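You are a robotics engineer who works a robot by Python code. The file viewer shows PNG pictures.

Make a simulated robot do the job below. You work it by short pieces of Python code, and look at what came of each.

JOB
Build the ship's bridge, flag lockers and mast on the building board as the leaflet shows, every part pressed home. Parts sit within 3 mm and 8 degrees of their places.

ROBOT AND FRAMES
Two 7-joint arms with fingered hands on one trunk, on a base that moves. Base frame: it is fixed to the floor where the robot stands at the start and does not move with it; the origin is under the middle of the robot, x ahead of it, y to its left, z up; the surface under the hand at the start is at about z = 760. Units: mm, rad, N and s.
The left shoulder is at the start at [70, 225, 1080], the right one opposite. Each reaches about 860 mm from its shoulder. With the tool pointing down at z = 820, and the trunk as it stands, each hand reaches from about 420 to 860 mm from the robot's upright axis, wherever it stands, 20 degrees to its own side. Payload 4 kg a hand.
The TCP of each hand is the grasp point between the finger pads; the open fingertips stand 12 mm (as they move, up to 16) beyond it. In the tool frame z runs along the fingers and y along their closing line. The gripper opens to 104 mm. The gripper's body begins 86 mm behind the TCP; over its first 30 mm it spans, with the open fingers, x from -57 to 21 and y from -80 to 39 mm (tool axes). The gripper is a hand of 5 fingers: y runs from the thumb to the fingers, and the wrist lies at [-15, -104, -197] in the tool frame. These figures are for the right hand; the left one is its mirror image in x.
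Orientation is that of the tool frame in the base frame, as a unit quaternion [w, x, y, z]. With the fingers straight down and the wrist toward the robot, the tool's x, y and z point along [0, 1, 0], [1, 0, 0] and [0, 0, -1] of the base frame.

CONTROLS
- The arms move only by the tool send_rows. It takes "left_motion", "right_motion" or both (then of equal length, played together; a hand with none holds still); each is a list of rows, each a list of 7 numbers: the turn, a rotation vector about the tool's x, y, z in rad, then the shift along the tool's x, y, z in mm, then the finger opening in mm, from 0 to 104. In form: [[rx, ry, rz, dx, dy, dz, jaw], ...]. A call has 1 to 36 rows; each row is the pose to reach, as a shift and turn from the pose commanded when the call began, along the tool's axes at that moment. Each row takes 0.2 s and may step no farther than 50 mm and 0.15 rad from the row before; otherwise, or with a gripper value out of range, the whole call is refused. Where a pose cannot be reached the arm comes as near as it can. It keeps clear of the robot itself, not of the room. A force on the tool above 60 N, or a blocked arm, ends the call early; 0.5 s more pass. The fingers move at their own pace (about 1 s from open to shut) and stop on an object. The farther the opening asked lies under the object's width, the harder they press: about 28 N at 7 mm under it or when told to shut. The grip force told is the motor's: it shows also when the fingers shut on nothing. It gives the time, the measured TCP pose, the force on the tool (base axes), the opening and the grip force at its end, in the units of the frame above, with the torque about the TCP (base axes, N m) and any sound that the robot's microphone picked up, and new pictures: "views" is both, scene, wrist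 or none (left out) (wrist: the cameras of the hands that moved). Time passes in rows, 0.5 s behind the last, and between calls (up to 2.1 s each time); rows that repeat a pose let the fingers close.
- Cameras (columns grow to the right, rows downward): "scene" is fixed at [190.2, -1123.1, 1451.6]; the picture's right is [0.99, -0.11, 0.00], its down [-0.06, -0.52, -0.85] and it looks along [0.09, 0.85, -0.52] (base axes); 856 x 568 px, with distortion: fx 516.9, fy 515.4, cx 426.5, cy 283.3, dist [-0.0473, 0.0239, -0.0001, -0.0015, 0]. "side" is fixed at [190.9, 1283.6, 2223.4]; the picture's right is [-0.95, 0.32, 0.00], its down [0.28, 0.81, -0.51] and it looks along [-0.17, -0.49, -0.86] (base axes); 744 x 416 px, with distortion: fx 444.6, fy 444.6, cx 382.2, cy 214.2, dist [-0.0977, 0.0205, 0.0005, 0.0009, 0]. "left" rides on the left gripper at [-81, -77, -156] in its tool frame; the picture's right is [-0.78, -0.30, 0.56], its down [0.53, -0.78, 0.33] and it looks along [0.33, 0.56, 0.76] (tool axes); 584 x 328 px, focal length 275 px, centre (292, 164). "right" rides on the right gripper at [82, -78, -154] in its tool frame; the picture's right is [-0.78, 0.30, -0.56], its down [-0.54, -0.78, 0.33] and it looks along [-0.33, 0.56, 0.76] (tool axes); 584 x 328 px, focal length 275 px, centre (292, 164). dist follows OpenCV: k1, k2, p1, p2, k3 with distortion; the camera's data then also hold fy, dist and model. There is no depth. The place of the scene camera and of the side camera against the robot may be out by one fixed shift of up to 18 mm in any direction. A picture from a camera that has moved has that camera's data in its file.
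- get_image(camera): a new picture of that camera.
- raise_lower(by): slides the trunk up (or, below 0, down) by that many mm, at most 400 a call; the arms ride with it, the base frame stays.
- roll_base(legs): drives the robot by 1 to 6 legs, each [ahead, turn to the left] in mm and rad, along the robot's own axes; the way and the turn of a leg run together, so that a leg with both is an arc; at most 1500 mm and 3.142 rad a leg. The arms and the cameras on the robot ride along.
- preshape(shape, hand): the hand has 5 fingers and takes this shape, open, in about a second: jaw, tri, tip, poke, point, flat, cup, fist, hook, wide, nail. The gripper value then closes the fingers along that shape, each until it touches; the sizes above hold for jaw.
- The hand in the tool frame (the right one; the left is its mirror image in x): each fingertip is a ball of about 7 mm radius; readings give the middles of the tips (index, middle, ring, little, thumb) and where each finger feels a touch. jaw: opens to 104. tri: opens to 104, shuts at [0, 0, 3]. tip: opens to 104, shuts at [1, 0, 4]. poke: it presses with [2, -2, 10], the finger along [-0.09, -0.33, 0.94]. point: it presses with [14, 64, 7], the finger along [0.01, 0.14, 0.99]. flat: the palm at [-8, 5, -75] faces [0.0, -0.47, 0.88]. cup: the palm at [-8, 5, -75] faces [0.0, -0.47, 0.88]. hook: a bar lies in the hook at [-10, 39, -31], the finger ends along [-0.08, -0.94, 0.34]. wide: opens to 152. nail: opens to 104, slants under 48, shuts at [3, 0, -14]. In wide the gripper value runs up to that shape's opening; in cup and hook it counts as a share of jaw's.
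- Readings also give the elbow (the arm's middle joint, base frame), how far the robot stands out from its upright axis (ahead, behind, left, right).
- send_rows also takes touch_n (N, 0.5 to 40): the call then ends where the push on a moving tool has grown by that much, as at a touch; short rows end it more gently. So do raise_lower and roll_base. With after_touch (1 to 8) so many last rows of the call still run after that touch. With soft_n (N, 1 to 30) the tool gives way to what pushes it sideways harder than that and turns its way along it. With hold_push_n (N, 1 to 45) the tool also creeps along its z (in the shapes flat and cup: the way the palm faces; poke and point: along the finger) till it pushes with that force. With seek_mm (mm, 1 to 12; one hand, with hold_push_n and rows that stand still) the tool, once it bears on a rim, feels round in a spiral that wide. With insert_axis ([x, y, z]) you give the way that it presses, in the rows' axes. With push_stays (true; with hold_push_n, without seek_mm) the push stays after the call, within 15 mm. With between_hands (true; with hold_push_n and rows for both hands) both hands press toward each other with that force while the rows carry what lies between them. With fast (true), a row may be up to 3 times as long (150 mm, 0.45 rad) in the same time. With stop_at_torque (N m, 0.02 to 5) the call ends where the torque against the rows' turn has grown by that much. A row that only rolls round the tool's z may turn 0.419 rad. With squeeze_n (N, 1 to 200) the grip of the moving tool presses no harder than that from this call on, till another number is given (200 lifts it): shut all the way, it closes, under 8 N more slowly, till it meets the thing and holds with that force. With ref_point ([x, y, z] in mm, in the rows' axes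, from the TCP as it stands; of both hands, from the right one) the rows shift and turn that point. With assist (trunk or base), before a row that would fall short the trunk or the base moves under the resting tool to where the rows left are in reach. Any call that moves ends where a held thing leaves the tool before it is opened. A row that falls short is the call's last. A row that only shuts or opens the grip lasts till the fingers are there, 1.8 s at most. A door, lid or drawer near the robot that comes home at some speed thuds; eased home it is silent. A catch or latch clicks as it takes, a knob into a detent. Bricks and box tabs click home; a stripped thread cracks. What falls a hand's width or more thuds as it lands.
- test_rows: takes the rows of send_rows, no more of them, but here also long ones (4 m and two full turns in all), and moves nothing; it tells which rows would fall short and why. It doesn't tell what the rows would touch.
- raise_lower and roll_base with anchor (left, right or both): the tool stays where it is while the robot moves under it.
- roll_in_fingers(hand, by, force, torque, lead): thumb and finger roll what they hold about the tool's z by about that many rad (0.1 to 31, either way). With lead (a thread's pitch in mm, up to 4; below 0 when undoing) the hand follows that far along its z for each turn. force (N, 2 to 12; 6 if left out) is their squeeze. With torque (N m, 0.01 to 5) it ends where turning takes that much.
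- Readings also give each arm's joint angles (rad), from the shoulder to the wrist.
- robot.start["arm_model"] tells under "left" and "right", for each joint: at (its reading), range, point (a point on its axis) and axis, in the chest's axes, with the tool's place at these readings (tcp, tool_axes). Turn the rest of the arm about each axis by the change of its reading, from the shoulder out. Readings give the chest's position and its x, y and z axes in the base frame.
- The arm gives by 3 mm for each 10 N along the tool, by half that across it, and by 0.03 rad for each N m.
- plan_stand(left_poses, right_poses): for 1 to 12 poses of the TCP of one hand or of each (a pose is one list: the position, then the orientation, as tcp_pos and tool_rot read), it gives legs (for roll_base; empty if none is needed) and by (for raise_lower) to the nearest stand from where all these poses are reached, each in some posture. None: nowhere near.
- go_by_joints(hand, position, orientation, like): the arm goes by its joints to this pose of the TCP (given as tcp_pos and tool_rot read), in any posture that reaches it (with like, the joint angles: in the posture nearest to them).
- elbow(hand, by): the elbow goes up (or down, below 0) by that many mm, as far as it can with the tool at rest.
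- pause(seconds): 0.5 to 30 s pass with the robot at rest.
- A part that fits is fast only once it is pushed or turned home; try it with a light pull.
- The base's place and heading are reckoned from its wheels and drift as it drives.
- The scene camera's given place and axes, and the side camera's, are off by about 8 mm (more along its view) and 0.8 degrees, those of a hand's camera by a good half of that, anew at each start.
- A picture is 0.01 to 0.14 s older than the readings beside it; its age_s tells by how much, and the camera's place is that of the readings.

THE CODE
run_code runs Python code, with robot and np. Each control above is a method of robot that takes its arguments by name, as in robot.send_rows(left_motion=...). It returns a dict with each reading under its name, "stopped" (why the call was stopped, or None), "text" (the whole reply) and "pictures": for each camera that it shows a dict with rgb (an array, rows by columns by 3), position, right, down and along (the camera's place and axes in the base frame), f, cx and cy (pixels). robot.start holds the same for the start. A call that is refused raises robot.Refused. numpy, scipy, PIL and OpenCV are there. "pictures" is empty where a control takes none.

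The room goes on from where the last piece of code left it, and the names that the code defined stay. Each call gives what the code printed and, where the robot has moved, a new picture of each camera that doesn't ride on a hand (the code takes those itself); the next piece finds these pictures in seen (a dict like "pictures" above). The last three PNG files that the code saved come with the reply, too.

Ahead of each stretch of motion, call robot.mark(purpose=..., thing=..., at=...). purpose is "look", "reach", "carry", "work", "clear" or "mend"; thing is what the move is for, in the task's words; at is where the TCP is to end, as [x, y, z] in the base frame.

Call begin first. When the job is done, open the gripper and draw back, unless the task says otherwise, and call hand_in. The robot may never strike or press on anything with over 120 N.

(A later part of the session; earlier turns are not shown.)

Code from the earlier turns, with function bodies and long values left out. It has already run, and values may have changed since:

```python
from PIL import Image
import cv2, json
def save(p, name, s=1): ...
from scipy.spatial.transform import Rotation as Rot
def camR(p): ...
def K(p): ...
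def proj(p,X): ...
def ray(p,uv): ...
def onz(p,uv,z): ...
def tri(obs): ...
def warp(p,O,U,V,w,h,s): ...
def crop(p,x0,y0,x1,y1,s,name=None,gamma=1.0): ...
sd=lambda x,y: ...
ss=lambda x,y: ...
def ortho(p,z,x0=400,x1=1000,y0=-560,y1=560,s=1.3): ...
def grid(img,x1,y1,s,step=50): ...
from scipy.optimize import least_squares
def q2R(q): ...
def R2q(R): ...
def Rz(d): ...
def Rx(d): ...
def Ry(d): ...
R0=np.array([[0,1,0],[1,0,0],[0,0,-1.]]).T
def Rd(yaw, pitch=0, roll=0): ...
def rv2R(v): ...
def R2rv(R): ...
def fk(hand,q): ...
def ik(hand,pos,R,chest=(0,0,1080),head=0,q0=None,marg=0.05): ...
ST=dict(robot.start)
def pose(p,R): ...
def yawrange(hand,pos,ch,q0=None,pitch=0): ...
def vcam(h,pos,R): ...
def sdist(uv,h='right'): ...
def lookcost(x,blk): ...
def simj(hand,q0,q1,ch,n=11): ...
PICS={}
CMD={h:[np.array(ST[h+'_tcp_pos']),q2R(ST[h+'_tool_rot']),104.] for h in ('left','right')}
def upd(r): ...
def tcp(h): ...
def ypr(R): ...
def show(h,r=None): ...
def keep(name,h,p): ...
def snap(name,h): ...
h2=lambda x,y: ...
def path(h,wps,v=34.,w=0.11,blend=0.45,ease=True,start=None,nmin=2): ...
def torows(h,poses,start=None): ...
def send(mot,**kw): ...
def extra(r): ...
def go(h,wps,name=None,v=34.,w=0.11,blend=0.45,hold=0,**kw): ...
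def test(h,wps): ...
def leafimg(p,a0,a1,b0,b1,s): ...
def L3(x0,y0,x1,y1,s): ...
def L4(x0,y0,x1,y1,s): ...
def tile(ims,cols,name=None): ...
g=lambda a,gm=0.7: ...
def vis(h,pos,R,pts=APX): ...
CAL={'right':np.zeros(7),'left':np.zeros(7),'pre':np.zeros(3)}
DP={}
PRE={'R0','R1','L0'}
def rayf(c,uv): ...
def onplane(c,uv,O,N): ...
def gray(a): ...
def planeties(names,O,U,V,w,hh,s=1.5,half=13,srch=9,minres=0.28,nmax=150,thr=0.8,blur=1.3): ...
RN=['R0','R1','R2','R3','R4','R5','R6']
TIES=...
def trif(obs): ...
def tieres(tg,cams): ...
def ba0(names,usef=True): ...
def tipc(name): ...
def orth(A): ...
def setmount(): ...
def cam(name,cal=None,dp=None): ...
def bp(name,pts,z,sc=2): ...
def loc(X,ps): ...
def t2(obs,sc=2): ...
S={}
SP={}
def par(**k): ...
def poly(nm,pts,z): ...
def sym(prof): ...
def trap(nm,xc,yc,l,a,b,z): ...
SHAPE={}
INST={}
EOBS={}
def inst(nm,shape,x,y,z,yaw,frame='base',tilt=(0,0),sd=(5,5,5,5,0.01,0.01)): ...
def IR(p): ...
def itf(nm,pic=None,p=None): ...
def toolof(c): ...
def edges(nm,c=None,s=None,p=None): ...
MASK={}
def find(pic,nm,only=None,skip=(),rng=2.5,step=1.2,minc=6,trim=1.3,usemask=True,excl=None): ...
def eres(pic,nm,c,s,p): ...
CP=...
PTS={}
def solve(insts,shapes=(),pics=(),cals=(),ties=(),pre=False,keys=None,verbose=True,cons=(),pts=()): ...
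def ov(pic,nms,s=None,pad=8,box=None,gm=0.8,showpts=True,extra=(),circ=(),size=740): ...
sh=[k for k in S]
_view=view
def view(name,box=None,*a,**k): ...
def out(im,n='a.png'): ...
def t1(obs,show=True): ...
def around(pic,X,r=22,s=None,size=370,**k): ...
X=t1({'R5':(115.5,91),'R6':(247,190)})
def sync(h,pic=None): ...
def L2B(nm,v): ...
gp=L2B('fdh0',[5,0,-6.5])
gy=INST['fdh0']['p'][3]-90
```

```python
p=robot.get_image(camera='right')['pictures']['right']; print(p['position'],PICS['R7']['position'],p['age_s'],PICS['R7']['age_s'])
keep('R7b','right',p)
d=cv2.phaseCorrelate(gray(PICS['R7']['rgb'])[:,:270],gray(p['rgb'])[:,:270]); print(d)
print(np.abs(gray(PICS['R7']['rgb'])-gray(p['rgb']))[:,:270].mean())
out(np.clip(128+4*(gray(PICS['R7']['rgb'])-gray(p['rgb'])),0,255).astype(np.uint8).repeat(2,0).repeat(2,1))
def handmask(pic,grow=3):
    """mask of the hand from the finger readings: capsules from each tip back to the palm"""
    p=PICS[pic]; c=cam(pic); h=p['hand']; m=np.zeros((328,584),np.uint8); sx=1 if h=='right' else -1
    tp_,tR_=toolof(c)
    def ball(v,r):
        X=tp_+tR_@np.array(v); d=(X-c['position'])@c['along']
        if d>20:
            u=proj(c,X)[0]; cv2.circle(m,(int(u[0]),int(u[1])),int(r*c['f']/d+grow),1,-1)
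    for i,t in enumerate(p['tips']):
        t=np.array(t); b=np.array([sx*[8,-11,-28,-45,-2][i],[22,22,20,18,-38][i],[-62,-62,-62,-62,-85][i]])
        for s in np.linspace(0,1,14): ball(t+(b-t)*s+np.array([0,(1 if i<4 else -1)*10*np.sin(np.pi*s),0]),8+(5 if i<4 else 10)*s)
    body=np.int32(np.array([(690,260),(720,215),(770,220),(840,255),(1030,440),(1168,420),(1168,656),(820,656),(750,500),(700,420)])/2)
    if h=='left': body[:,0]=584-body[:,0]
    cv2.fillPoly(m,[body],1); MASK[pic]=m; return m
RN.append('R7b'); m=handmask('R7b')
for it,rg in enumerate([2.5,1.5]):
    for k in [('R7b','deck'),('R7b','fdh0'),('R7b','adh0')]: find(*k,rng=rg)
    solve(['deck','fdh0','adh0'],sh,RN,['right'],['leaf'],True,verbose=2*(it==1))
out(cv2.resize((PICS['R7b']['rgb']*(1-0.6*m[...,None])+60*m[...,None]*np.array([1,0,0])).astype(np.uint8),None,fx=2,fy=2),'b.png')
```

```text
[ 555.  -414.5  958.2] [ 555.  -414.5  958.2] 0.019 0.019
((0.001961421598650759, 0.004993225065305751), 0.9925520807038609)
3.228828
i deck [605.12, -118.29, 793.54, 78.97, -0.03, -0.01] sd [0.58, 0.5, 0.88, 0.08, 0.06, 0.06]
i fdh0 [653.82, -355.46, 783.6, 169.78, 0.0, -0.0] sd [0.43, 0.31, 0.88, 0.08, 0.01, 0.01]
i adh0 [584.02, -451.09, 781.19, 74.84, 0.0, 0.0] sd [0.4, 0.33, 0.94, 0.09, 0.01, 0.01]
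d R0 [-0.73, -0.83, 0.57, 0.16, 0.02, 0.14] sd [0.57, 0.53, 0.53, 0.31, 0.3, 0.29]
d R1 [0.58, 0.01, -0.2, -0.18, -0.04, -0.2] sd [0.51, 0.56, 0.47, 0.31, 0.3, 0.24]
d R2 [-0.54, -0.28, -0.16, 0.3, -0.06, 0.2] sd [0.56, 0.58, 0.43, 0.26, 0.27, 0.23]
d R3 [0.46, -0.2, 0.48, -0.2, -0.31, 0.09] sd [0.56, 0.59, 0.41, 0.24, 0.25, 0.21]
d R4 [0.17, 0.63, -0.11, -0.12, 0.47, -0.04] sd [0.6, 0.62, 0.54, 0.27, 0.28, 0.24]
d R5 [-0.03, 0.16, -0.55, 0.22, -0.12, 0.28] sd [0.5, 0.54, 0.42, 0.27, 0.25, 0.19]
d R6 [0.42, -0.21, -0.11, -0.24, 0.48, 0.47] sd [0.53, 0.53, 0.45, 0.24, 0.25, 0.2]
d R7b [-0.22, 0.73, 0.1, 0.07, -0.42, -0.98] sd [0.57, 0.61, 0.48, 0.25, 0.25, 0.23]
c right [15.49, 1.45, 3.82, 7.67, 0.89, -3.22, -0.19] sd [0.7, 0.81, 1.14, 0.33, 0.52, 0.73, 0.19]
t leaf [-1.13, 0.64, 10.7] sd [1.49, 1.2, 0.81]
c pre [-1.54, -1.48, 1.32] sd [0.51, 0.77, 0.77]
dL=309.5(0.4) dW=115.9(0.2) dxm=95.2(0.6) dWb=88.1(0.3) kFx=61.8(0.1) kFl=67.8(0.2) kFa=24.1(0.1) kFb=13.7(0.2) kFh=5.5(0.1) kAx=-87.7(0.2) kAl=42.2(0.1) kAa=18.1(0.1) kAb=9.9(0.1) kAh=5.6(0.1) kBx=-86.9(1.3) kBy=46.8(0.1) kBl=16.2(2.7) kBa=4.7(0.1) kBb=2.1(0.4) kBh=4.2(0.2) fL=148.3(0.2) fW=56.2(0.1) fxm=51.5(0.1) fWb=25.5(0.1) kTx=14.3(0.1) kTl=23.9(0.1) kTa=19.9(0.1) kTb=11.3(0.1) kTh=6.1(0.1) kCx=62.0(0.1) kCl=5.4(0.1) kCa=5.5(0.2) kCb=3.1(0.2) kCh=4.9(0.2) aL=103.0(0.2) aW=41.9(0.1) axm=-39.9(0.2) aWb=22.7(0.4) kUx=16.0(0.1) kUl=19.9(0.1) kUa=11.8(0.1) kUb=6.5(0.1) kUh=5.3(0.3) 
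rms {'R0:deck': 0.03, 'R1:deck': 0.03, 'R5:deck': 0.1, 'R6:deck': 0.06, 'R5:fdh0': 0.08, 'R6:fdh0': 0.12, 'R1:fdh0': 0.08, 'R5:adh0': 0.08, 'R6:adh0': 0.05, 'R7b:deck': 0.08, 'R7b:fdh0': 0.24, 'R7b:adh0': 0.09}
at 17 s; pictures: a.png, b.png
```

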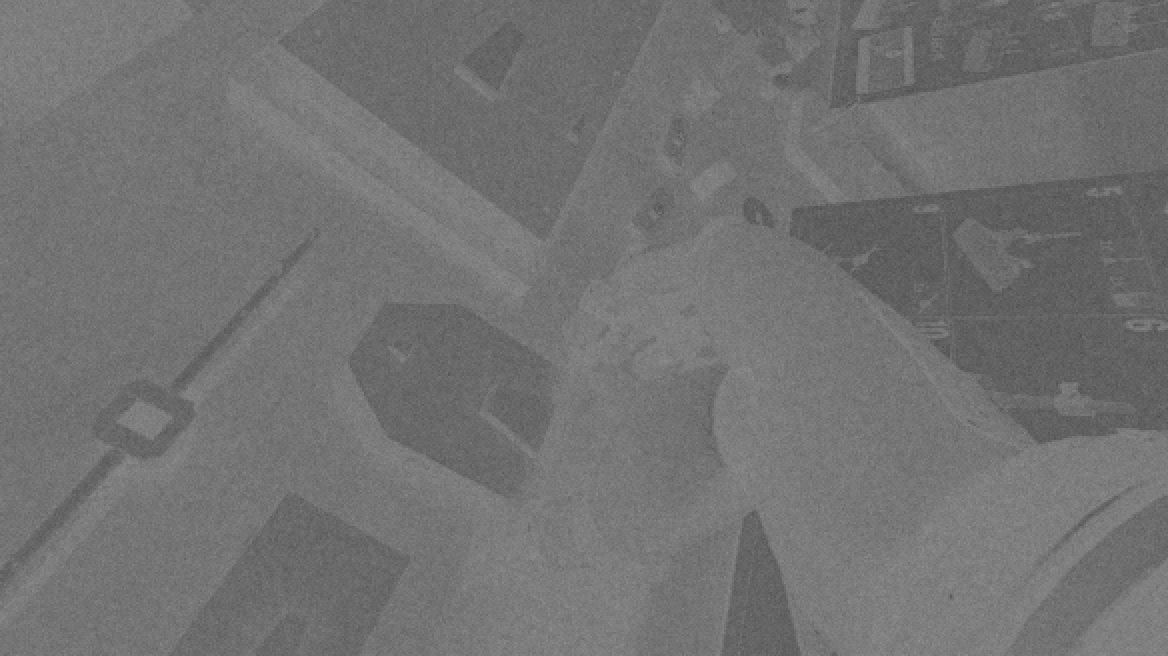

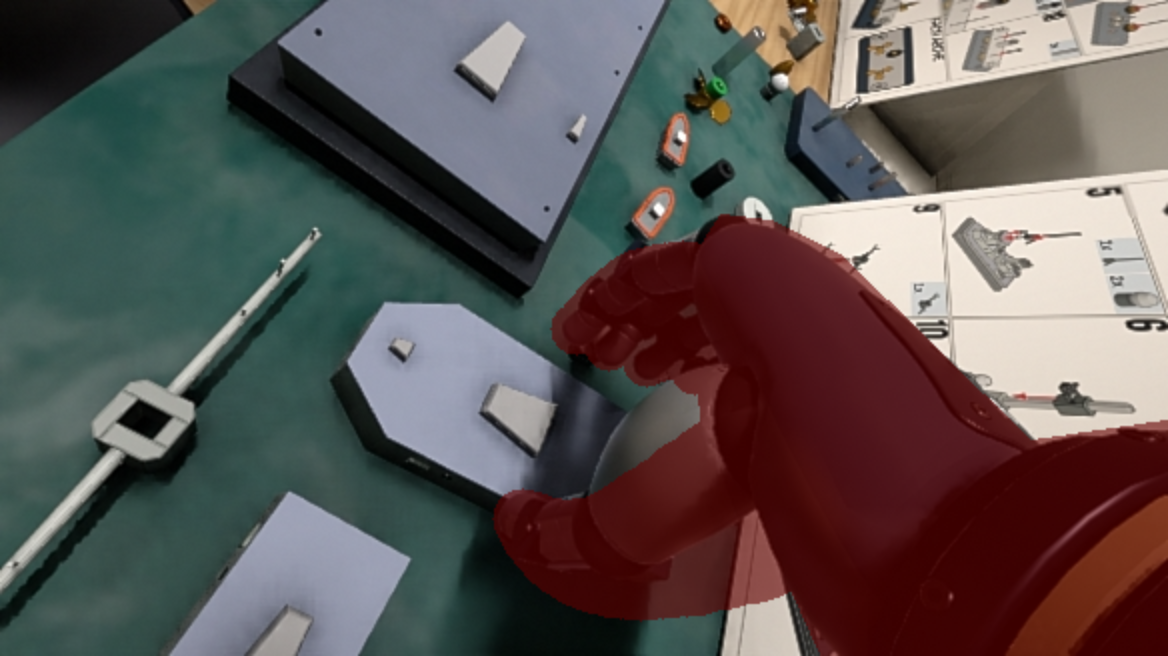

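```python
def handmask(pic,grow=2):
    p=PICS[pic]; c=cam(pic); h=p['hand']; m=np.zeros((328,584),np.uint8); sx=1 if h=='right' else -1
    tp_,tR_=toolof(c)
    def ball(v,r):
        X=tp_+tR_@np.array(v); d=(X-c['position'])@c['along']
        if d>20:
            u=proj(c,X)[0]; cv2.circle(m,(int(round(u[0])),int(round(u[1]))),int(r*c['f']/d+grow),1,-1)
    for i,t in enumerate(p['tips']):
        t=np.array(t); b=np.array([sx*[8,-11,-28,-45,-2][i],[22,22,20,18,-34][i],[-62,-62,-62,-62,-65][i]])
        for s in np.linspace(0,1,14): ball(t+(b-t)*s+np.array([0,(10 if i<4 else -3)*np.sin(np.pi*s),0]),7.5+(5 if i<4 else 8)*s)
    body=np.int32(np.array([(690,260),(720,215),(770,220),(840,255),(1030,440),(1168,420),(1168,656),(820,656),(750,520),(620,580),(575,500),(610,420),(700,360)])/2)
    if h=='left': body[:,0]=584-body[:,0]
    cv2.fillPoly(m,[body],1); MASK[pic]=m; return m
import inspect
DPSD=np.array([.9,.9,.9,.6,.6,.6])
_c=solve.__code__
print([k for k in _c.co_consts if not hasattr(k,'co_code')][:30])
sync('right','R7b'); print(CMD['right'][0],ypr(CMD['right'][1]))
gp=L2B('fdh0',[5,0,-7.0]); gy=INST['fdh0']['p'][3]-90; print(gp,gy)
ps=path('right',[(gp,Rd(gy),65)],v=8)
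r=send({'right':ps},touch_n=4); show('right'); extra(r)
if not r['stopped']:
    r=send({'right':[(gp,Rd(gy),45)]}); show('right'); extra(r); print(r['text'])
snap('R8','right'); out(view('R8',None,2.4,lines=list(edges('fdh0').values()),circ=tipc('R8')))
```

```text
[None, 1, 0, 'hand', 'frame', 'base', 'i', 'p', 's', 'd', 6, 'c', 't', 'pre', 2, 'T', 'trf', 'jac', 25, 0.0001, ('method', 'x_scale', 'diff_step', 'max_nfev', 'ftol'), '', '=', '.1f', '(', ') ', 'sd', 'rms', ':', 1.48]
[ 650.7 -354.   803.4] [79.5  0.1 -0.1]
[ 648.9 -354.6  776.6] 79.78153124259046
right t 18.5 pos [ 646.1 -354.3  775.8] ypr [80.   0.1  0. ] F [0.2, -0.3, 0.2] M [0.0, 0.01, -0.02] gap 66.3 grip 0.1 stopped None
   q [0.686, 1.019, -0.595, 1.456, 1.737, -1.442, -1.21] chest [139.8, -1.1, 1079.2]
  >> right joints allow a turn about the tool's z of: [3.665, -2.094]
right t 20.1 pos [ 646.1 -354.3  775.7] ypr [80.   0.1  0. ] F [0.1, 0.3, -0.2] M [-0.03, 0.03, -0.01] gap 47.2 grip 13.6 stopped None
   q [0.686, 1.019, -0.595, 1.454, 1.737, -1.442, -1.21] chest [139.8, -1.1, 1079.2]
  >> right joints allow a turn about the tool's z of: [3.665, -2.094]
time: 20.1
left_tcp_pos: [659.4, 319.1, 1055.7]
left_tool_rot: [0.0, 0.708, 0.706, 0.0]
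left_contact_force: [0.1, 0.4, -0.1]
left_mean force: [-0.3, 0.13, 0.11]
left_moment: [0.01, 0.0, 0.01]
left_finger_gap: 103.6
left_grip_force: 0.1
left_shape: jaw
left_fingertips: [[-5.5, 58.2, 3.0], [10.4, 58.9, 3.9], [28.9, 60.3, 0.5], [42.3, 57.0, -18.7], [1.3, -58.8, 1.5]]
left_joint angles: [1.14, 0.831, -0.328, 1.913, 1.014, -2.011, 0.524]
left_elbow: [427.4, 463.8, 1002.7]
right_tcp_pos: [646.1, -354.3, 775.7]
right_tool_rot: [0.0, 0.087, 0.996, 0.001]
right_contact_force: [0.1, 0.3, -0.2]
right_mean force: [0.06, 0.0, 0.33]
right_moment: [-0.03, 0.03, -0.01]
right_finger_gap: 47.2
right_grip_force: 13.6
right_shape: jaw
right_fingertips: [[6.1, 33.9, 3.8], [-11.1, 34.1, 5.0], [-27.6, 33.5, -0.1], [-42.9, 30.4, -11.7], [1.3, -31.1, 3.5]]
right_touch: [[5.3, 30.2, 3.9], [-10.6, 29.4, 3.9], [-27.1, 28.0, 0.6], [-43.0, 26.9, -7.6], [1.2, -27.0, 2.1]]
right_joint angles: [0.686, 1.019, -0.595, 1.454, 1.737, -1.442, -1.21]
right_elbow: [335.0, -500.1, 948.7]
right joints allow a turn about the tool's z of: [3.665, -2.094]
trunk travel left (down, up): [-574.0, 366.0]
robot x, y, heading: [138.7, -2.1, -0.002]
stands out: [596.0, 270.0, 545.0, 573.0]
chest position: [139.8, -1.1, 1079.2]
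chest axes: [[1.0, -0.0025, -0.0002], [0.0025, 1.0, 0.0], [0.0002, 0.0, 1.0]]
at 20 s; pictures: scene, side, a.png
```

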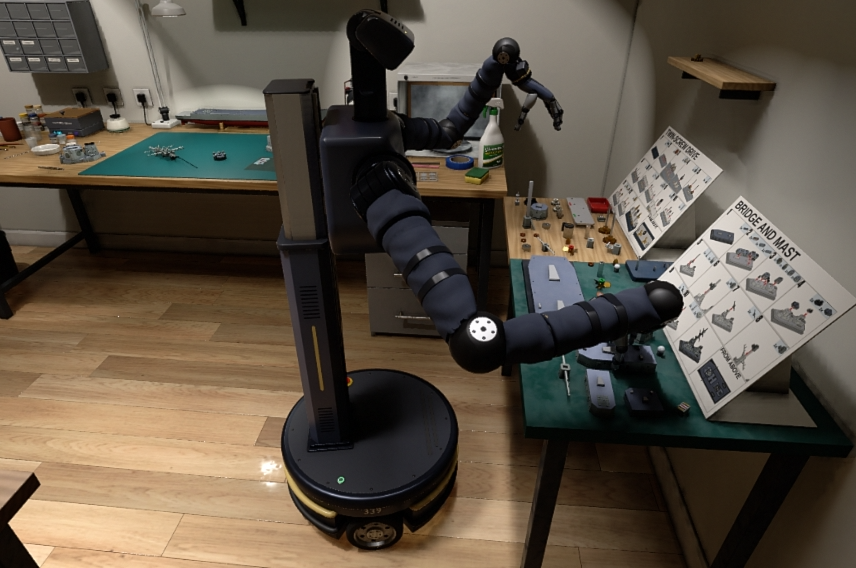

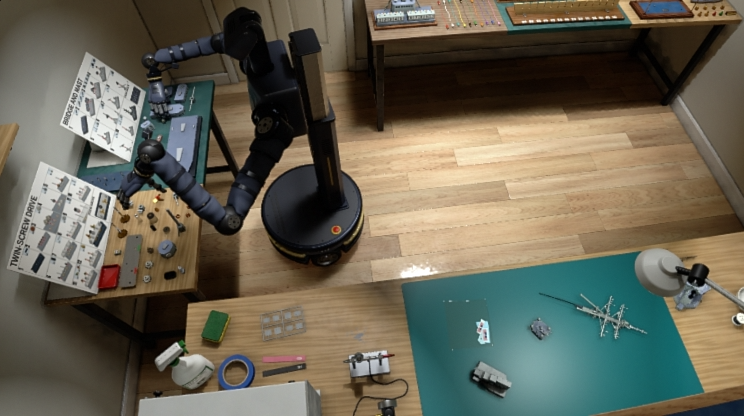

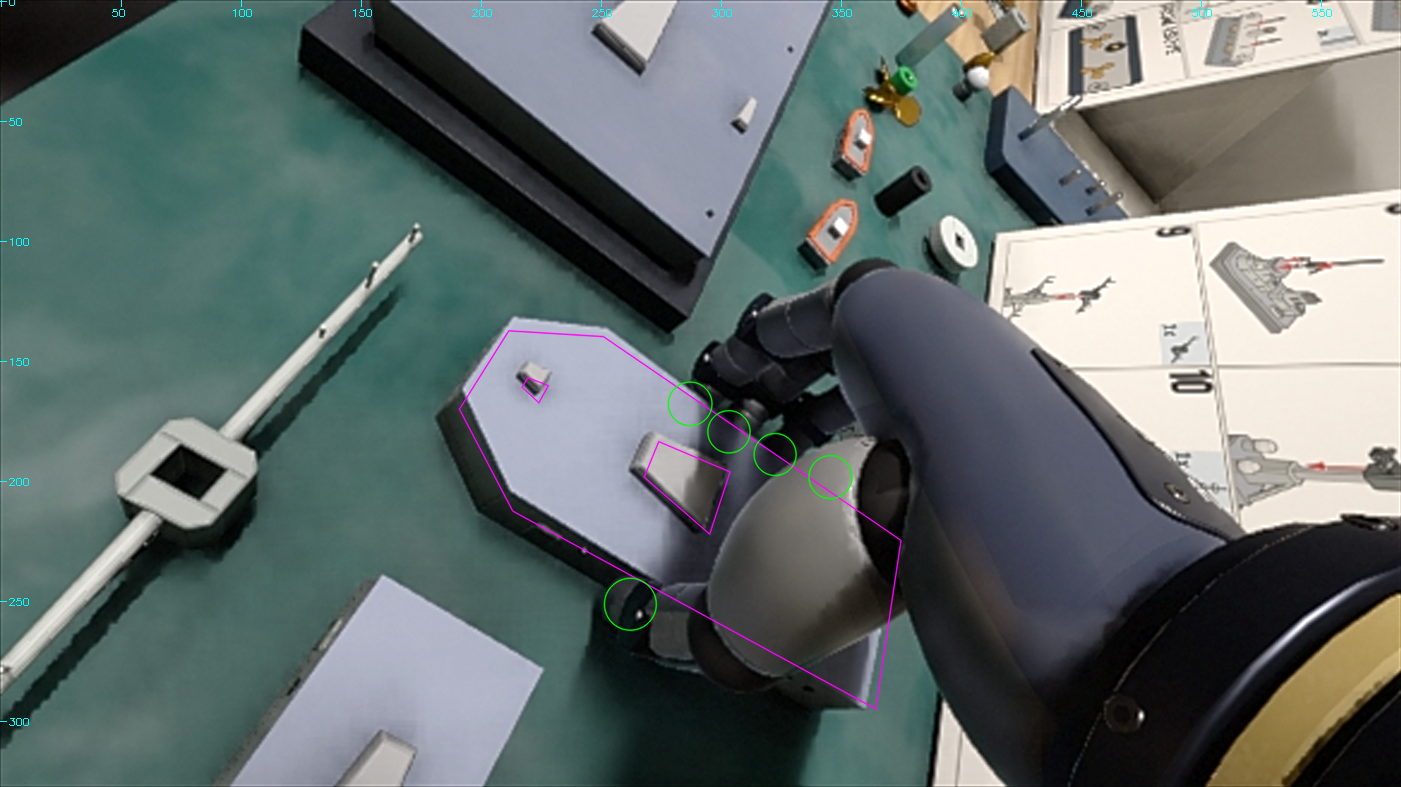

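```python
SOLVE_SRC='''
def solve(insts,shapes=(),pics=(),cals=(),ties=(),pre=False,keys=None,verbose=True,cons=(),pts=(),sig=0.18):
    keys=keys if keys is not None else [k for k in EOBS if k[1] in insts or k[0] in pics]
    keys=[k for k in keys if len(EOBS[k])]
    blocks=[('i',n,INST[n]['p']) for n in insts]+[('s',n,[S[n]]) for n in shapes]+[('d',n,DP.get(n,np.zeros(6))) for n in pics]+[('c',n,CAL[n]) for n in cals]+[('t',n,TIES[n]['p']) for n in ties]+([('c','pre',CAL['pre'])] if pre else [])
    x0=np.concatenate([b[2] for b in blocks]); ix=np.r_[0,np.cumsum([len(b[2]) for b in blocks])]
    names=sorted({k[0] for k in keys}|{n for t in ties for o in TIES[t]['T'] for n in o}|{n for k in pts for n in PTS[k]}|set(pics))
    cache={}
    def un(x):
        s=dict(S); ps={n:I['p'] for n,I in INST.items()}; dp=dict(DP); cal=dict(CAL); pri=[]
        for (t,n,_),a,b in zip(blocks,ix,ix[1:]):
            v=x[a:b]
            if t=='i': ps[n]=v; pri.append((v-INST[n]['p0'])/INST[n]['sd'])
            if t=='s': s[n]=v[0]; pri.append((v-SP[n][0])/SP[n][1])
            if t=='d': dp[n]=v; pri.append(v/PICS[n].get('sd',DPSD))
            if t=='c': cal[n]=v; pri.append(v/np.array([3,3,4]) if n=='pre' else CP[n][1]@(v-CP[n][0]))
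            if t=='t': TIES[n]['p']=v; pri.append(v/np.array(TIES[n].get('sd',[50,50,30])))
        return s,ps,dp,cal,pri
    def memo(k,key,fn):
        if k not in cache: cache[k]={}
        if key not in cache[k]:
            if len(cache[k])>200: cache[k].clear()
            cache[k][key]=fn()
        return cache[k][key]
    rob=lambda r:np.sign(r)*np.sqrt(4*np.log1p(r*r/4))
    dep={}
    class Rec(dict):
        def __getitem__(s_,k): s_.used.add(k); return dict.__getitem__(s_,k)
    for k in keys:
        sn=INST[k[1]]['shape']
        if sn not in dep:
            rc=Rec(S); rc.used=set(); SHAPE[sn](rc); dep[sn]=[n for n in shapes if n in rc.used]
    def f(x):
        s,ps,dp,cal,pri=un(x); ck={n:(cal[PICS[n]['hand']].tobytes(),dp.get(n,np.zeros(6)).tobytes(),cal['pre'].tobytes() if n in PRE else 0) for n in names}
        def mk(n):
            c=cam(n,cal,dp); c['cal']=cal[c['hand']].copy(); return c
        cams={n:memo(('c',n),ck[n],lambda:mk(n)) for n in names}; sk={sn:tuple(s[n] for n in d) for sn,d in dep.items()}
        r=[memo(k,(ck[k[0]],sk[INST[k[1]]['shape']],ps[k[1]].tobytes()),lambda:rob(eres(*k,cams[k[0]],s,ps[k[1]])/sig)) for k in keys]
        for t in ties:
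            TIES[t].setdefault('names',sorted({n for o in TIES[t]['T'] for n in o}))
            r.append(memo(t,(tuple(ck[n] for n in TIES[t]['names']),TIES[t]['p'].tobytes()),lambda:rob(tieres(TIES[t],cams)/0.2)))
        r+=[rob(trif([(cams[n],uv) for n,uv in PTS[k].items()])[1].ravel()/0.3) for k in pts]
        r+=[np.atleast_1d(cn(s,ps,cams)) for cn in cons]
        return np.concatenate(r+pri)
    def jac(d):
        f0=f(x0+d); J=np.zeros((len(f0),len(d)))
        for i in range(len(d)):
            e=d.copy(); e[i]+=1e-4; J[:,i]=(f(x0+e)-f0)/1e-4
        return J
    sol=least_squares(lambda d:f(x0+d),np.zeros(len(x0)),jac=jac,method='trf',x_scale='jac',max_nfev=30,ftol=1e-5)
    x=x0+sol.x; s,ps,dp,cal,_=un(x); S.update(s); DP.update(dp); CAL.update(cal)
    for n in insts: INST[n]['p']=ps[n].copy()
    cov=np.linalg.pinv(sol.jac.T@sol.jac); sd=np.sqrt(np.diag(cov))
    if verbose:
        ssx=''
        for (t,n,_),a,b in zip(blocks,ix,ix[1:]):
            if t=='s': ssx+=f'{n}={x[a]:.1f}({sd[a]:.1f}) '
            elif t!='d' or verbose>1 or len(pics)<4: print(t,n,np.round(x[a:b],2).tolist(),'sd',np.round(sd[a:b],2).tolist())
        if ssx: print(ssx)
        if len(keys)<14 or verbose>1: print('rms',{f'{k[0]}:{k[1]}':round(float(np.median(abs(eres(*k,cam(k[0]),S,INST[k[1]]['p'])))*1.48),2) for k in keys})
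    return cov,blocks,ix
'''
exec(SOLVE_SRC)
def eul(R): 
    e=Rot.from_matrix(R).as_euler('ZYX',degrees=True); return e
def attach(new,old,h,pic=None,sd=(2,2,1.5,2,1.5,1.5),d=(0,0,0)):
    tp_,tR_=toolof(cam(pic)) if pic else tcp(h); U=tR_@R0.T; t,R=itf(old); e=eul(U.T@R)
    inst(new,INST[old]['shape'],*(U.T@(t-tp_)+np.array(d)),e[0],frame=h,tilt=(e[1],e[2]),sd=sd)
def locate(pic,static,rngs=(2.5,1.5),verbose=True,**k):
    """refine the picture's pose against things that stand still"""
    handmask(pic)
    for i,rg in enumerate(rngs):
        for nm in static:
            o=nm if isinstance(nm,tuple) else (nm,{}); find(pic,o[0],rng=rg,**o[1],**k)
        solve([],pics=[pic],keys=[(pic,n if isinstance(n,str) else n[0]) for n in static],verbose=verbose and i==len(rngs)-1)
def fit(nm,pics,shapes=(),rngs=(3,2,1.3),dp=(),cons=(),others=(),**k):
    for i,rg in enumerate(rngs):
        for p in pics: find(p,nm,rng=rg,**k)
        solve([nm]+list(others),shapes,pics=dp,keys=[kk for kk in EOBS if (kk[1]==nm and kk[0] in pics) or kk[0] in dp or kk[1] in others],verbose=i==len(rngs)-1,cons=cons)
locate('R8',['deck','adh0'])
attach('fdhH','fdh0','right','R8',d=(1.5,0,0)); print(INST['fdhH']['p'])
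fit('fdhH',['R8'],rngs=(4,2.5,1.5))
print(itf('fdhH',cam('R8'))[0],eul(itf('fdhH',cam('R8'))[1]))
out(ov('R8',['fdhH']))
```

```text
d R8 [1.96, -1.53, -2.41, -0.03, -1.06, 0.84] sd [0.66, 0.69, 0.43, 0.12, 0.11, 0.13]
rms {'R8:deck': 0.1, 'R8:adh0': 0.11}
[ 2.8 -7.1  7.  90.  -0.   0.1]
i fdhH [1.87, -6.22, 6.4, 87.14, -0.03, 0.56] sd [0.08, 0.04, 0.1, 0.07, 0.11, 0.17]
rms {'R8:fdhH': 0.13}
[ 653.1 -354.7  783. ] [167.   -0.    0.4]
at 20 s; pictures: a.png
```

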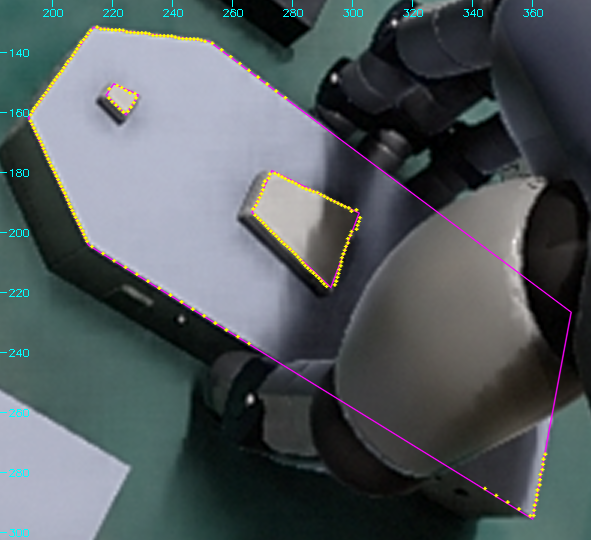

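```python
def tcpfor(held,t,R):
    p=INST[held]['p']; U=R@IR(p).T; return np.array(t)-U@p[:3],U@R0
def target(parent,v,dyaw=0):
    t,R=itf(parent); return t+R@np.array(v,float),R@Rz(dyaw)
Hf=22.5
tt,tR=target('deck',[S['kFx'],0,Hf+13]); hp,hR=tcpfor('fdhH',tt,tR); print(hp,ypr(hR))
robot.mark(purpose='carry',thing='forward deckhouse',at=(hp-[0,0,13]).tolist())
p0=CMD['right'][0].copy()
ps=[(p0,CMD['right'][1],35)]+path('right',[(p0+[0,0,62],None,35),(hp+[0,0,22],hR),(hp,hR)],v=30,w=0.11,start=[p0,CMD['right'][1],35])
r=send({'right':ps}); show('right'); extra(r); print(ST['right_fingertips'],ST.get('right_touch'))
snap('R9','right'); out(view('R9',None,2.4,lines=list(edges('fdhH',cam('R9')).values())+list(edges('deck').values())))
```

```text
[616.  -51.2 822.7] [-8.2  0.6 -0. ]
right t 24.5 pos [612.8 -51.1 824.5] ypr [-7.9  0.4 -0.1] F [0.5, 0.5, -0.1] M [0.04, 0.0, 0.01] gap 44.3 grip 27.7 stopped None
   q [0.845, 0.344, -1.03, 2.114, 0.328, -1.972, 1.244] chest [139.9, -1.1, 1079.0]
  >> right joints allow a turn about the tool's z of: [1.396, -4.363]
[[6.4, 32.7, 4.3], [-10.8, 33.2, 4.6], [-27.6, 33.5, -0.1], [-43.1, 28.1, -11.6], [-0.2, -32.3, 2.2]] [[6.4, 29.4, 4.2], [-10.1, 29.3, 4.1], [-27.5, 28.3, 0.1], [-43.3, 27.6, -6.9], [-0.6, -28.0, 3.5]]
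at 25 s; pictures: scene, side, a.png
```

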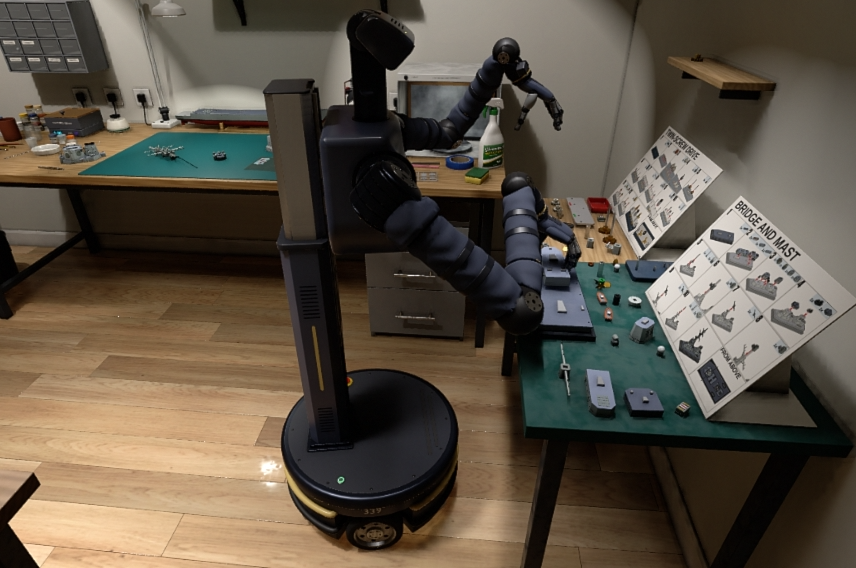

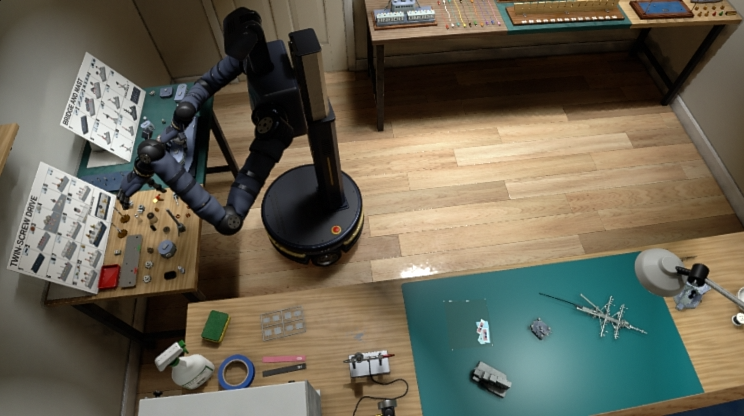

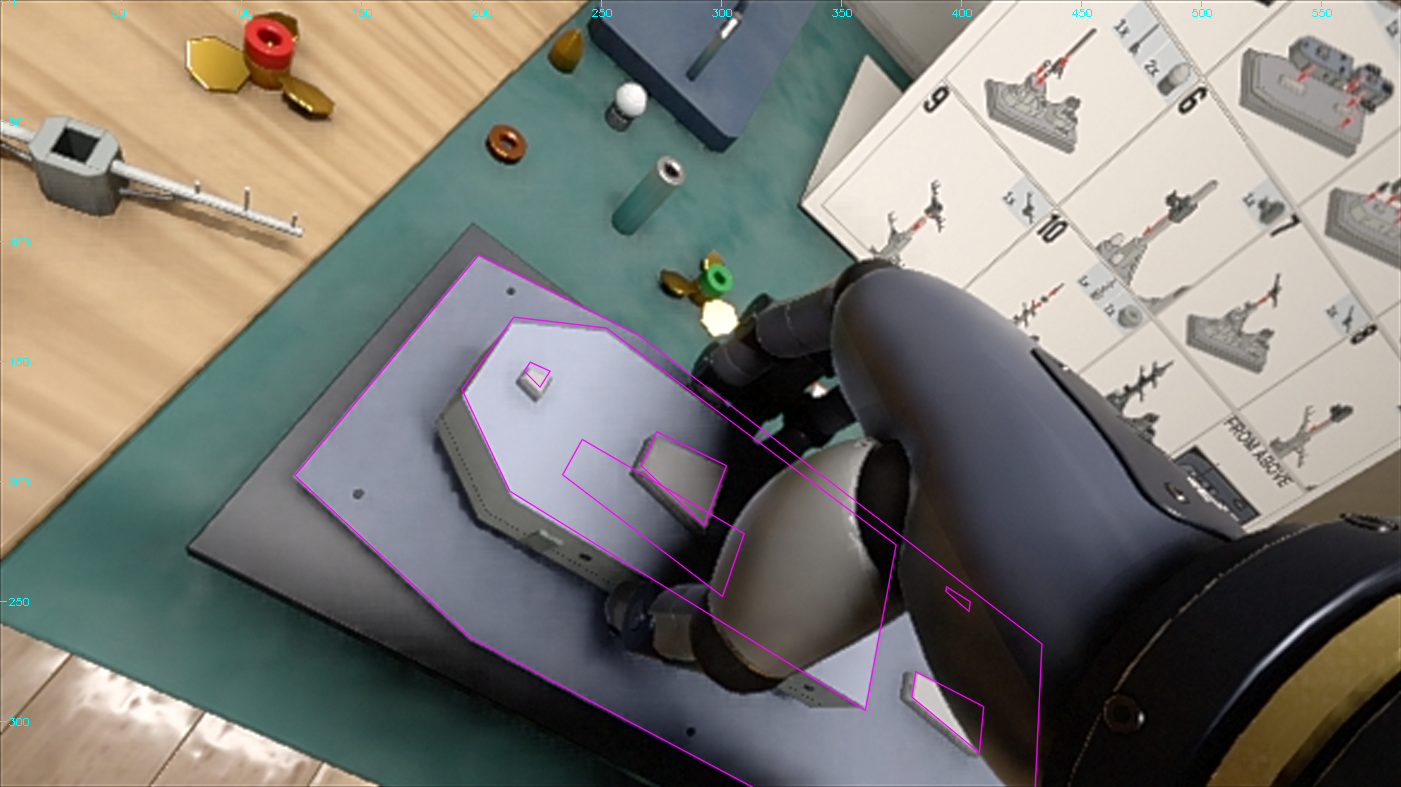

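```python
print(ST['right_elbow'])
locate('R9',[('deck',dict(skip=['F','S','P']))])
INST['fdhH2']=dict(INST['fdhH']); INST['fdhH2']['p0']=INST['fdhH']['p'].copy(); INST['fdhH2']['sd']=np.array([2,2,1,2,1.5,1.5])
fit('fdhH2',['R9'],rngs=(3,2,1.3))
def rel(held,pic,tt,tR):
    t,R=itf(held,cam(pic)); d=tR.T@(t-tt); e=eul(tR.T@R); print('part - target (target axes):',np.round(d,2).tolist(),'yaw,pitch,roll',np.round(e,2).tolist()); return d,e
tt,tR=target('deck',[S['kFx'],0,Hf]); rel('fdhH2','R9',tt,tR)
print(toolof(cam('R9'))[0],CMD['right'][0])
out(ov('R9',['fdhH2','deck'],box=(100,90,440,328),s=4))
```

```text
[452.5, -323.6, 876.7]
d R9 [-1.2, 0.42, -0.05, 0.32, -0.39, -0.41] sd [0.68, 0.81, 0.37, 0.15, 0.16, 0.17]
rms {'R9:deck': 0.06}
i fdhH2 [1.57, -7.11, 5.7, 88.01, -0.48, 0.48] sd [0.08, 0.05, 0.11, 0.08, 0.11, 0.18]
rms {'R9:fdhH2': 0.15}
part - target (target axes): [-1.44, 2.88, 13.4] yaw,pitch,roll [1.21, -0.44, 0.04]
[613.3 -51.3 823.8] [616.  -51.2 822.7]
at 25 s; pictures: a.png
```

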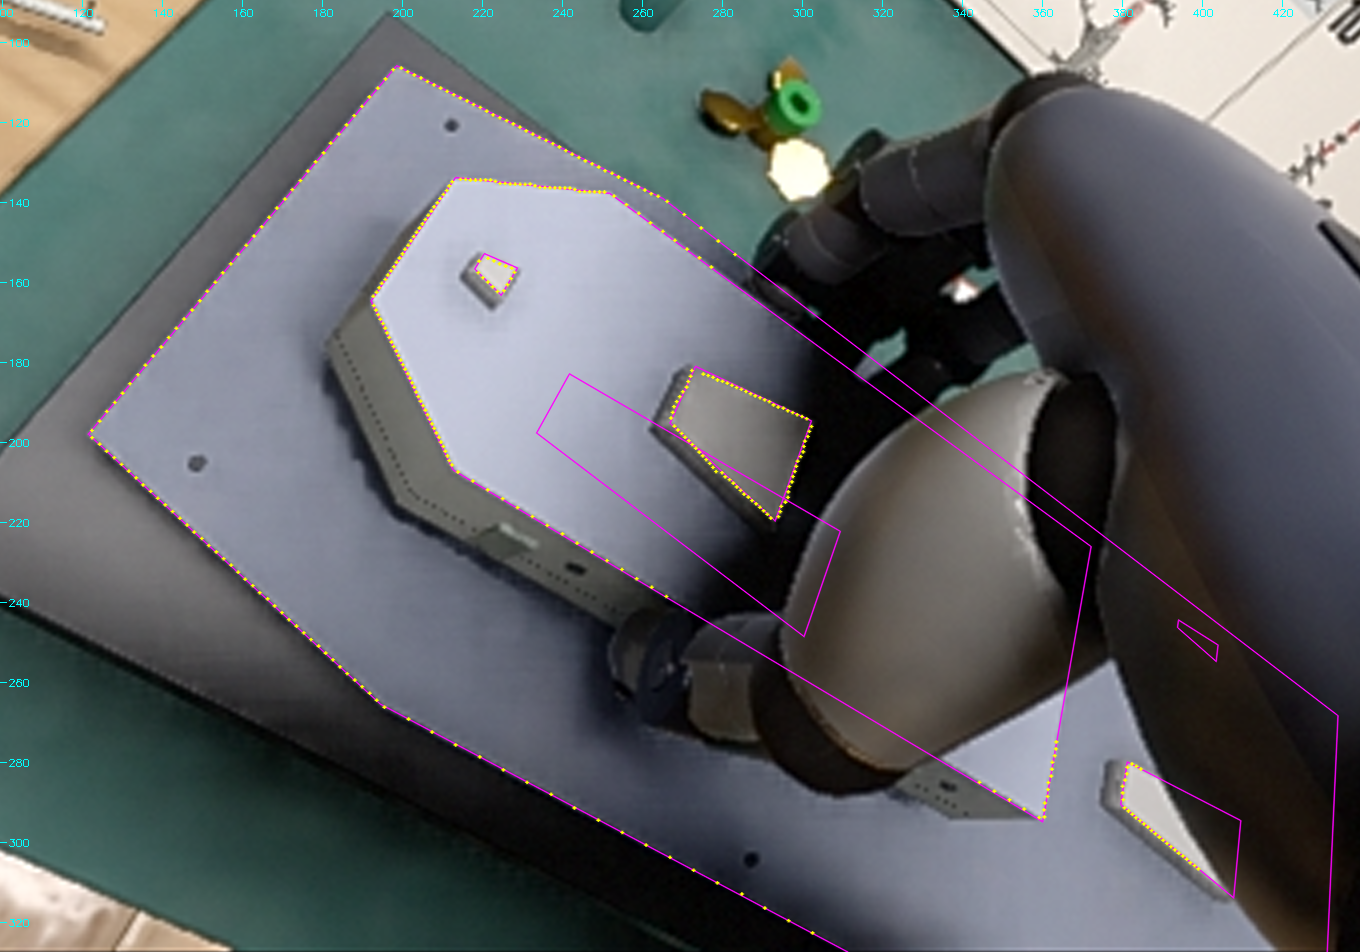

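```python
def corr(held,pic,tt,tR,h=None):
    """commanded pose that brings the held part from where the picture shows it to tt,tR"""
    h=h or INST[held]['frame']; t,R=itf(held,cam(pic)); D=tR@R.T
    c=PICS[pic].get('cmd',CMD[h])
    return np.array(tt)+D@(c[0]-t),D@c[1]
def snap(name,h):
    p=keep(name,h,robot.get_image(camera=h)['pictures'][h])
    if h in CMD: p['cmd']=list(CMD[h]); handmask(name)
    return p
def reheld(old,new,pic,sd=(1,1,0.7,1,1,1),**k):
    I=INST[old]; INST[new]=dict(I,p=I['p'].copy(),p0=I['p'].copy(),sd=np.array(sd,float)); fit(new,[pic],**k)
cp,cR=corr('fdhH2','R9',tt+[0,0,7.3],tR)
robot.mark(purpose='carry',thing='forward deckhouse',at=(cp-[0,0,7.3]).tolist())
go('right',[(cp,cR)],'R10',v=4)
locate('R10',[('deck',dict(skip=['F','S','P']))]); reheld('fdhH2','fdhH3','R10',rngs=(2,1.3)); rel('fdhH3','R10',tt,tR)
print(toolof(cam('R10'))[0],CMD['right'][0])
```

```text
right t 25.6 pos [616.7 -49.6 816.4] ypr [-8.9  0.4 -0.5] F [0.5, 0.1, -0.9] M [0.01, 0.02, -0.02] gap 44.3 grip 27.9 stopped None
   q [0.841, 0.337, -1.04, 2.087, 0.309, -1.965, 1.251] chest [139.9, -1.0, 1079.0]
  >> right joints allow a turn about the tool's z of: [1.396, -4.363]
d R10 [-1.73, 0.21, 0.46, 0.26, -0.74, 0.45] sd [0.69, 0.8, 0.41, 0.15, 0.15, 0.16]
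rms {'R10:deck': 0.06}
i fdhH3 [1.58, -7.1, 5.7, 88.03, -0.5, 0.5] sd [0.08, 0.05, 0.11, 0.07, 0.11, 0.18]
rms {'R10:fdhH3': 0.16}
part - target (target axes): [0.45, -0.48, 6.67] yaw,pitch,roll [0.24, 0.03, -0.02]
[617.1 -50.1 817. ] [619.3 -50.5 816.5]
at 26 s; pictures: scene, side
```

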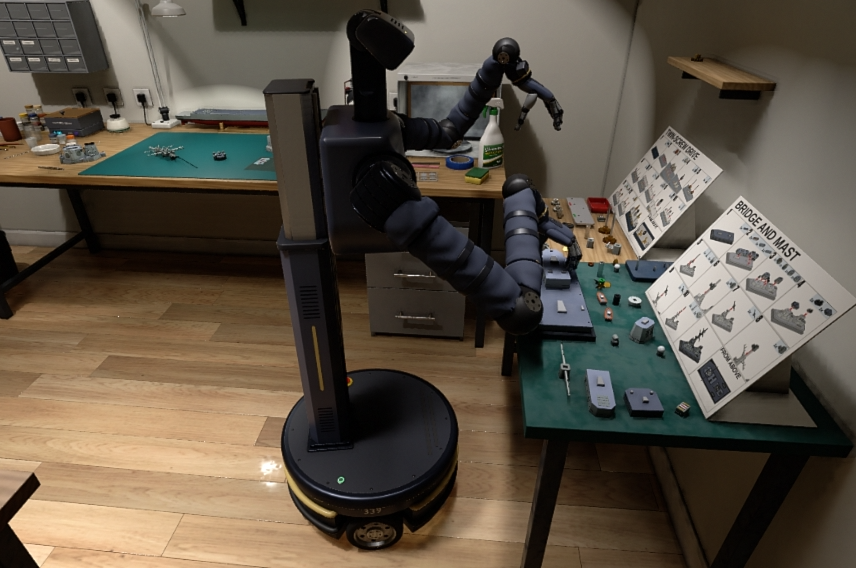

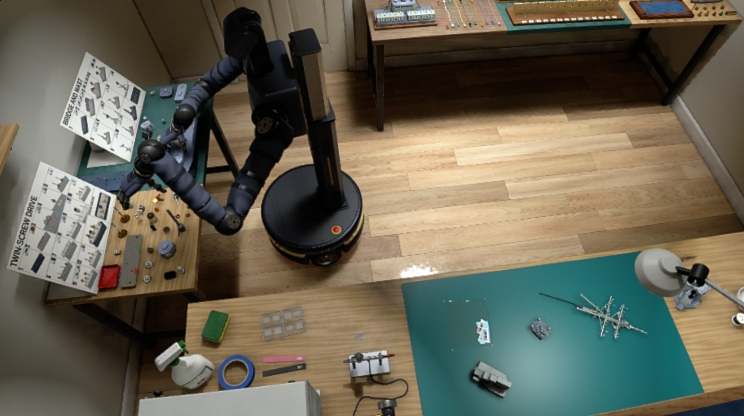

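```python
robot.mark(purpose='work',thing='forward deckhouse',at=(cp-[0,0,7.3]).tolist())
cp,cR=corr('fdhH3','R10',tt+[0,0,4.5]+tR@[0.15,-0.15,0],tR)
ps=[(cp-[0,0,d],cR,35) for d in np.arange(0,8.1,1.6)]
r=send({'right':ps},touch_n=5); show('right'); extra(r); print(ST.get('right_touch'))
snap('R11','right')
locate('R11',[('deck',dict(skip=['F','S','P']))]); reheld('fdhH3','fdhH4','R11',rngs=(2,1.3)); rel('fdhH4','R11',tt,tR)
out(ov('R11',['fdhH4'],box=(150,110,400,310),s=5,showpts=False))
```

```text
STOPPED: stopped in row 6 (right hand): the force on the tool changed by as much as was asked; the commanded pose now lies on the row's line, as far along as the tool got
right t 27.4 pos [615.  -50.2 811.4] ypr [-9.4  0.3 -0.5] F [-0.2, -0.2, 1.5] M [0.0, 0.12, -0.01] gap 44.3 grip 28.3 stopped stopped in row 6 (right hand): the force on the tool changed by as much as was asked; the commanded pose now lies on the row's line, as far along as the tool got
   q [0.829, 0.337, -1.045, 2.082, 0.298, -1.96, 1.258] chest [139.7, -1.0, 1079.0]
  >> right joints allow a turn about the tool's z of: [1.396, -4.363]
  >> heard: snap
  >> stopped in row 6 (right hand): the force on the tool changed by as much as was asked; the commanded pose now lies on the row's line, as far along as the tool got
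[[6.2, 29.1, 4.2], [-10.5, 28.6, 4.0], [-26.6, 28.0, -0.7], [-43.2, 26.6, -7.2], [0.2, -28.1, 3.5]]
d R11 [-0.66, -0.26, 0.91, 1.1, -0.36, 0.25] sd [0.77, 0.84, 0.68, 0.15, 0.17, 0.19]
rms {'R11:deck': 0.05}
i fdhH4 [1.74, -7.08, 5.79, 88.02, -0.4, 0.89] sd [0.08, 0.05, 0.11, 0.08, 0.11, 0.18]
rms {'R11:fdhH4': 0.16}
part - target (target axes): [-0.07, 0.04, 1.49] yaw,pitch,roll [-0.3, 0.2, 0.58]
at 27 s; pictures: scene, side, a.png
```

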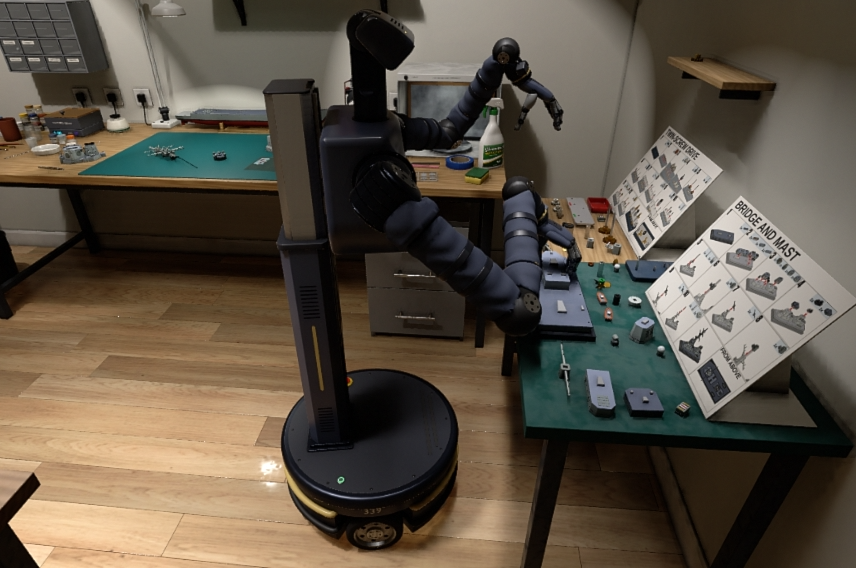

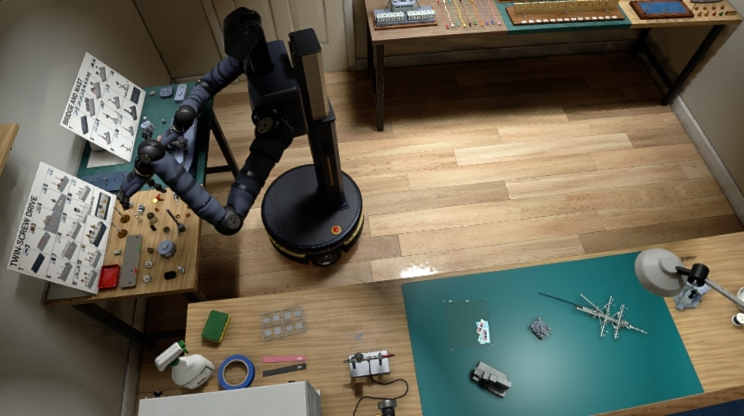

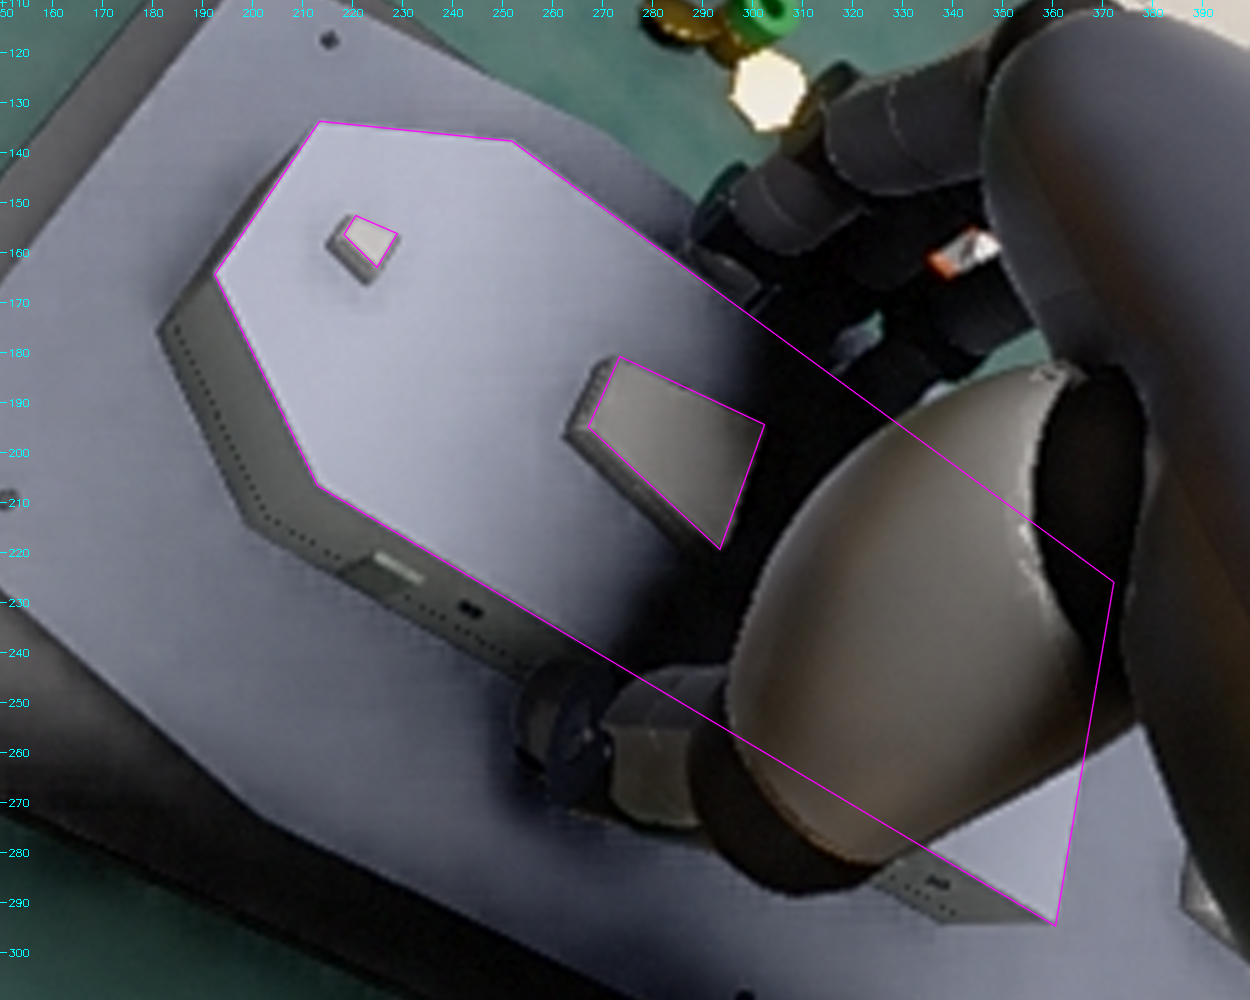

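```python
def vert(h,dzs,jaw=None,quiet=False,**kw):
    """rows straight up (+) or down (-) from the commanded pose"""
    p,R,j=CMD[h]; j=j if jaw is None else jaw
    r=upd(robot.send_rows(**{h+'_motion':torows(h,[(p+[0,0,d],R,j) for d in dzs])},**kw))
    CMD[h]=[p+[0,0,dzs[-1]],R,j]
    if r['stopped']: CMD[h][0][2]=tcp(h)[0][2]
    if not quiet:
        print(h,'t',ST['time'],'pos',tcp(h)[0],'F',ST[h+'_contact_force'],'mean',r.get(h+'_mean force'),'M',ST[h+'_moment'],'gap',ST[h+'_finger_gap'],'grip',ST[h+'_grip_force'])
        for l in r['text'].split('\n'):
            if l.startswith('heard') or l.startswith('stopped') or 'seek' in l or 'felt' in l: print('  >>',l)
    return r
sync('right','R11')
vert('right',[-1.5,-3,-3.8,-3.8,-3.8])
snap('R12','right'); locate('R12',[('deck',dict(skip=['F','S','P']))],verbose=False); reheld('fdhH4','fdhH5','R12',rngs=(2,1.3)); rel('fdhH5','R12',tt,tR)
```

```text
right t 28.6 pos [615.  -50.2 811.1] F [-0.2, -0.1, 9.0] mean [-0.55, -0.85, 8.52] M [-0.07, 0.14, 0.0] gap 44.3 grip 27.8
i fdhH5 [1.76, -7.11, 6.22, 88.1, -0.39, 1.1] sd [0.08, 0.05, 0.11, 0.07, 0.11, 0.17]
rms {'R12:fdhH5': 0.15}
part - target (target axes): [-0.03, 0.01, 1.48] yaw,pitch,roll [-0.26, 0.18, 0.59]
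at 29 s; pictures: scene, side
```

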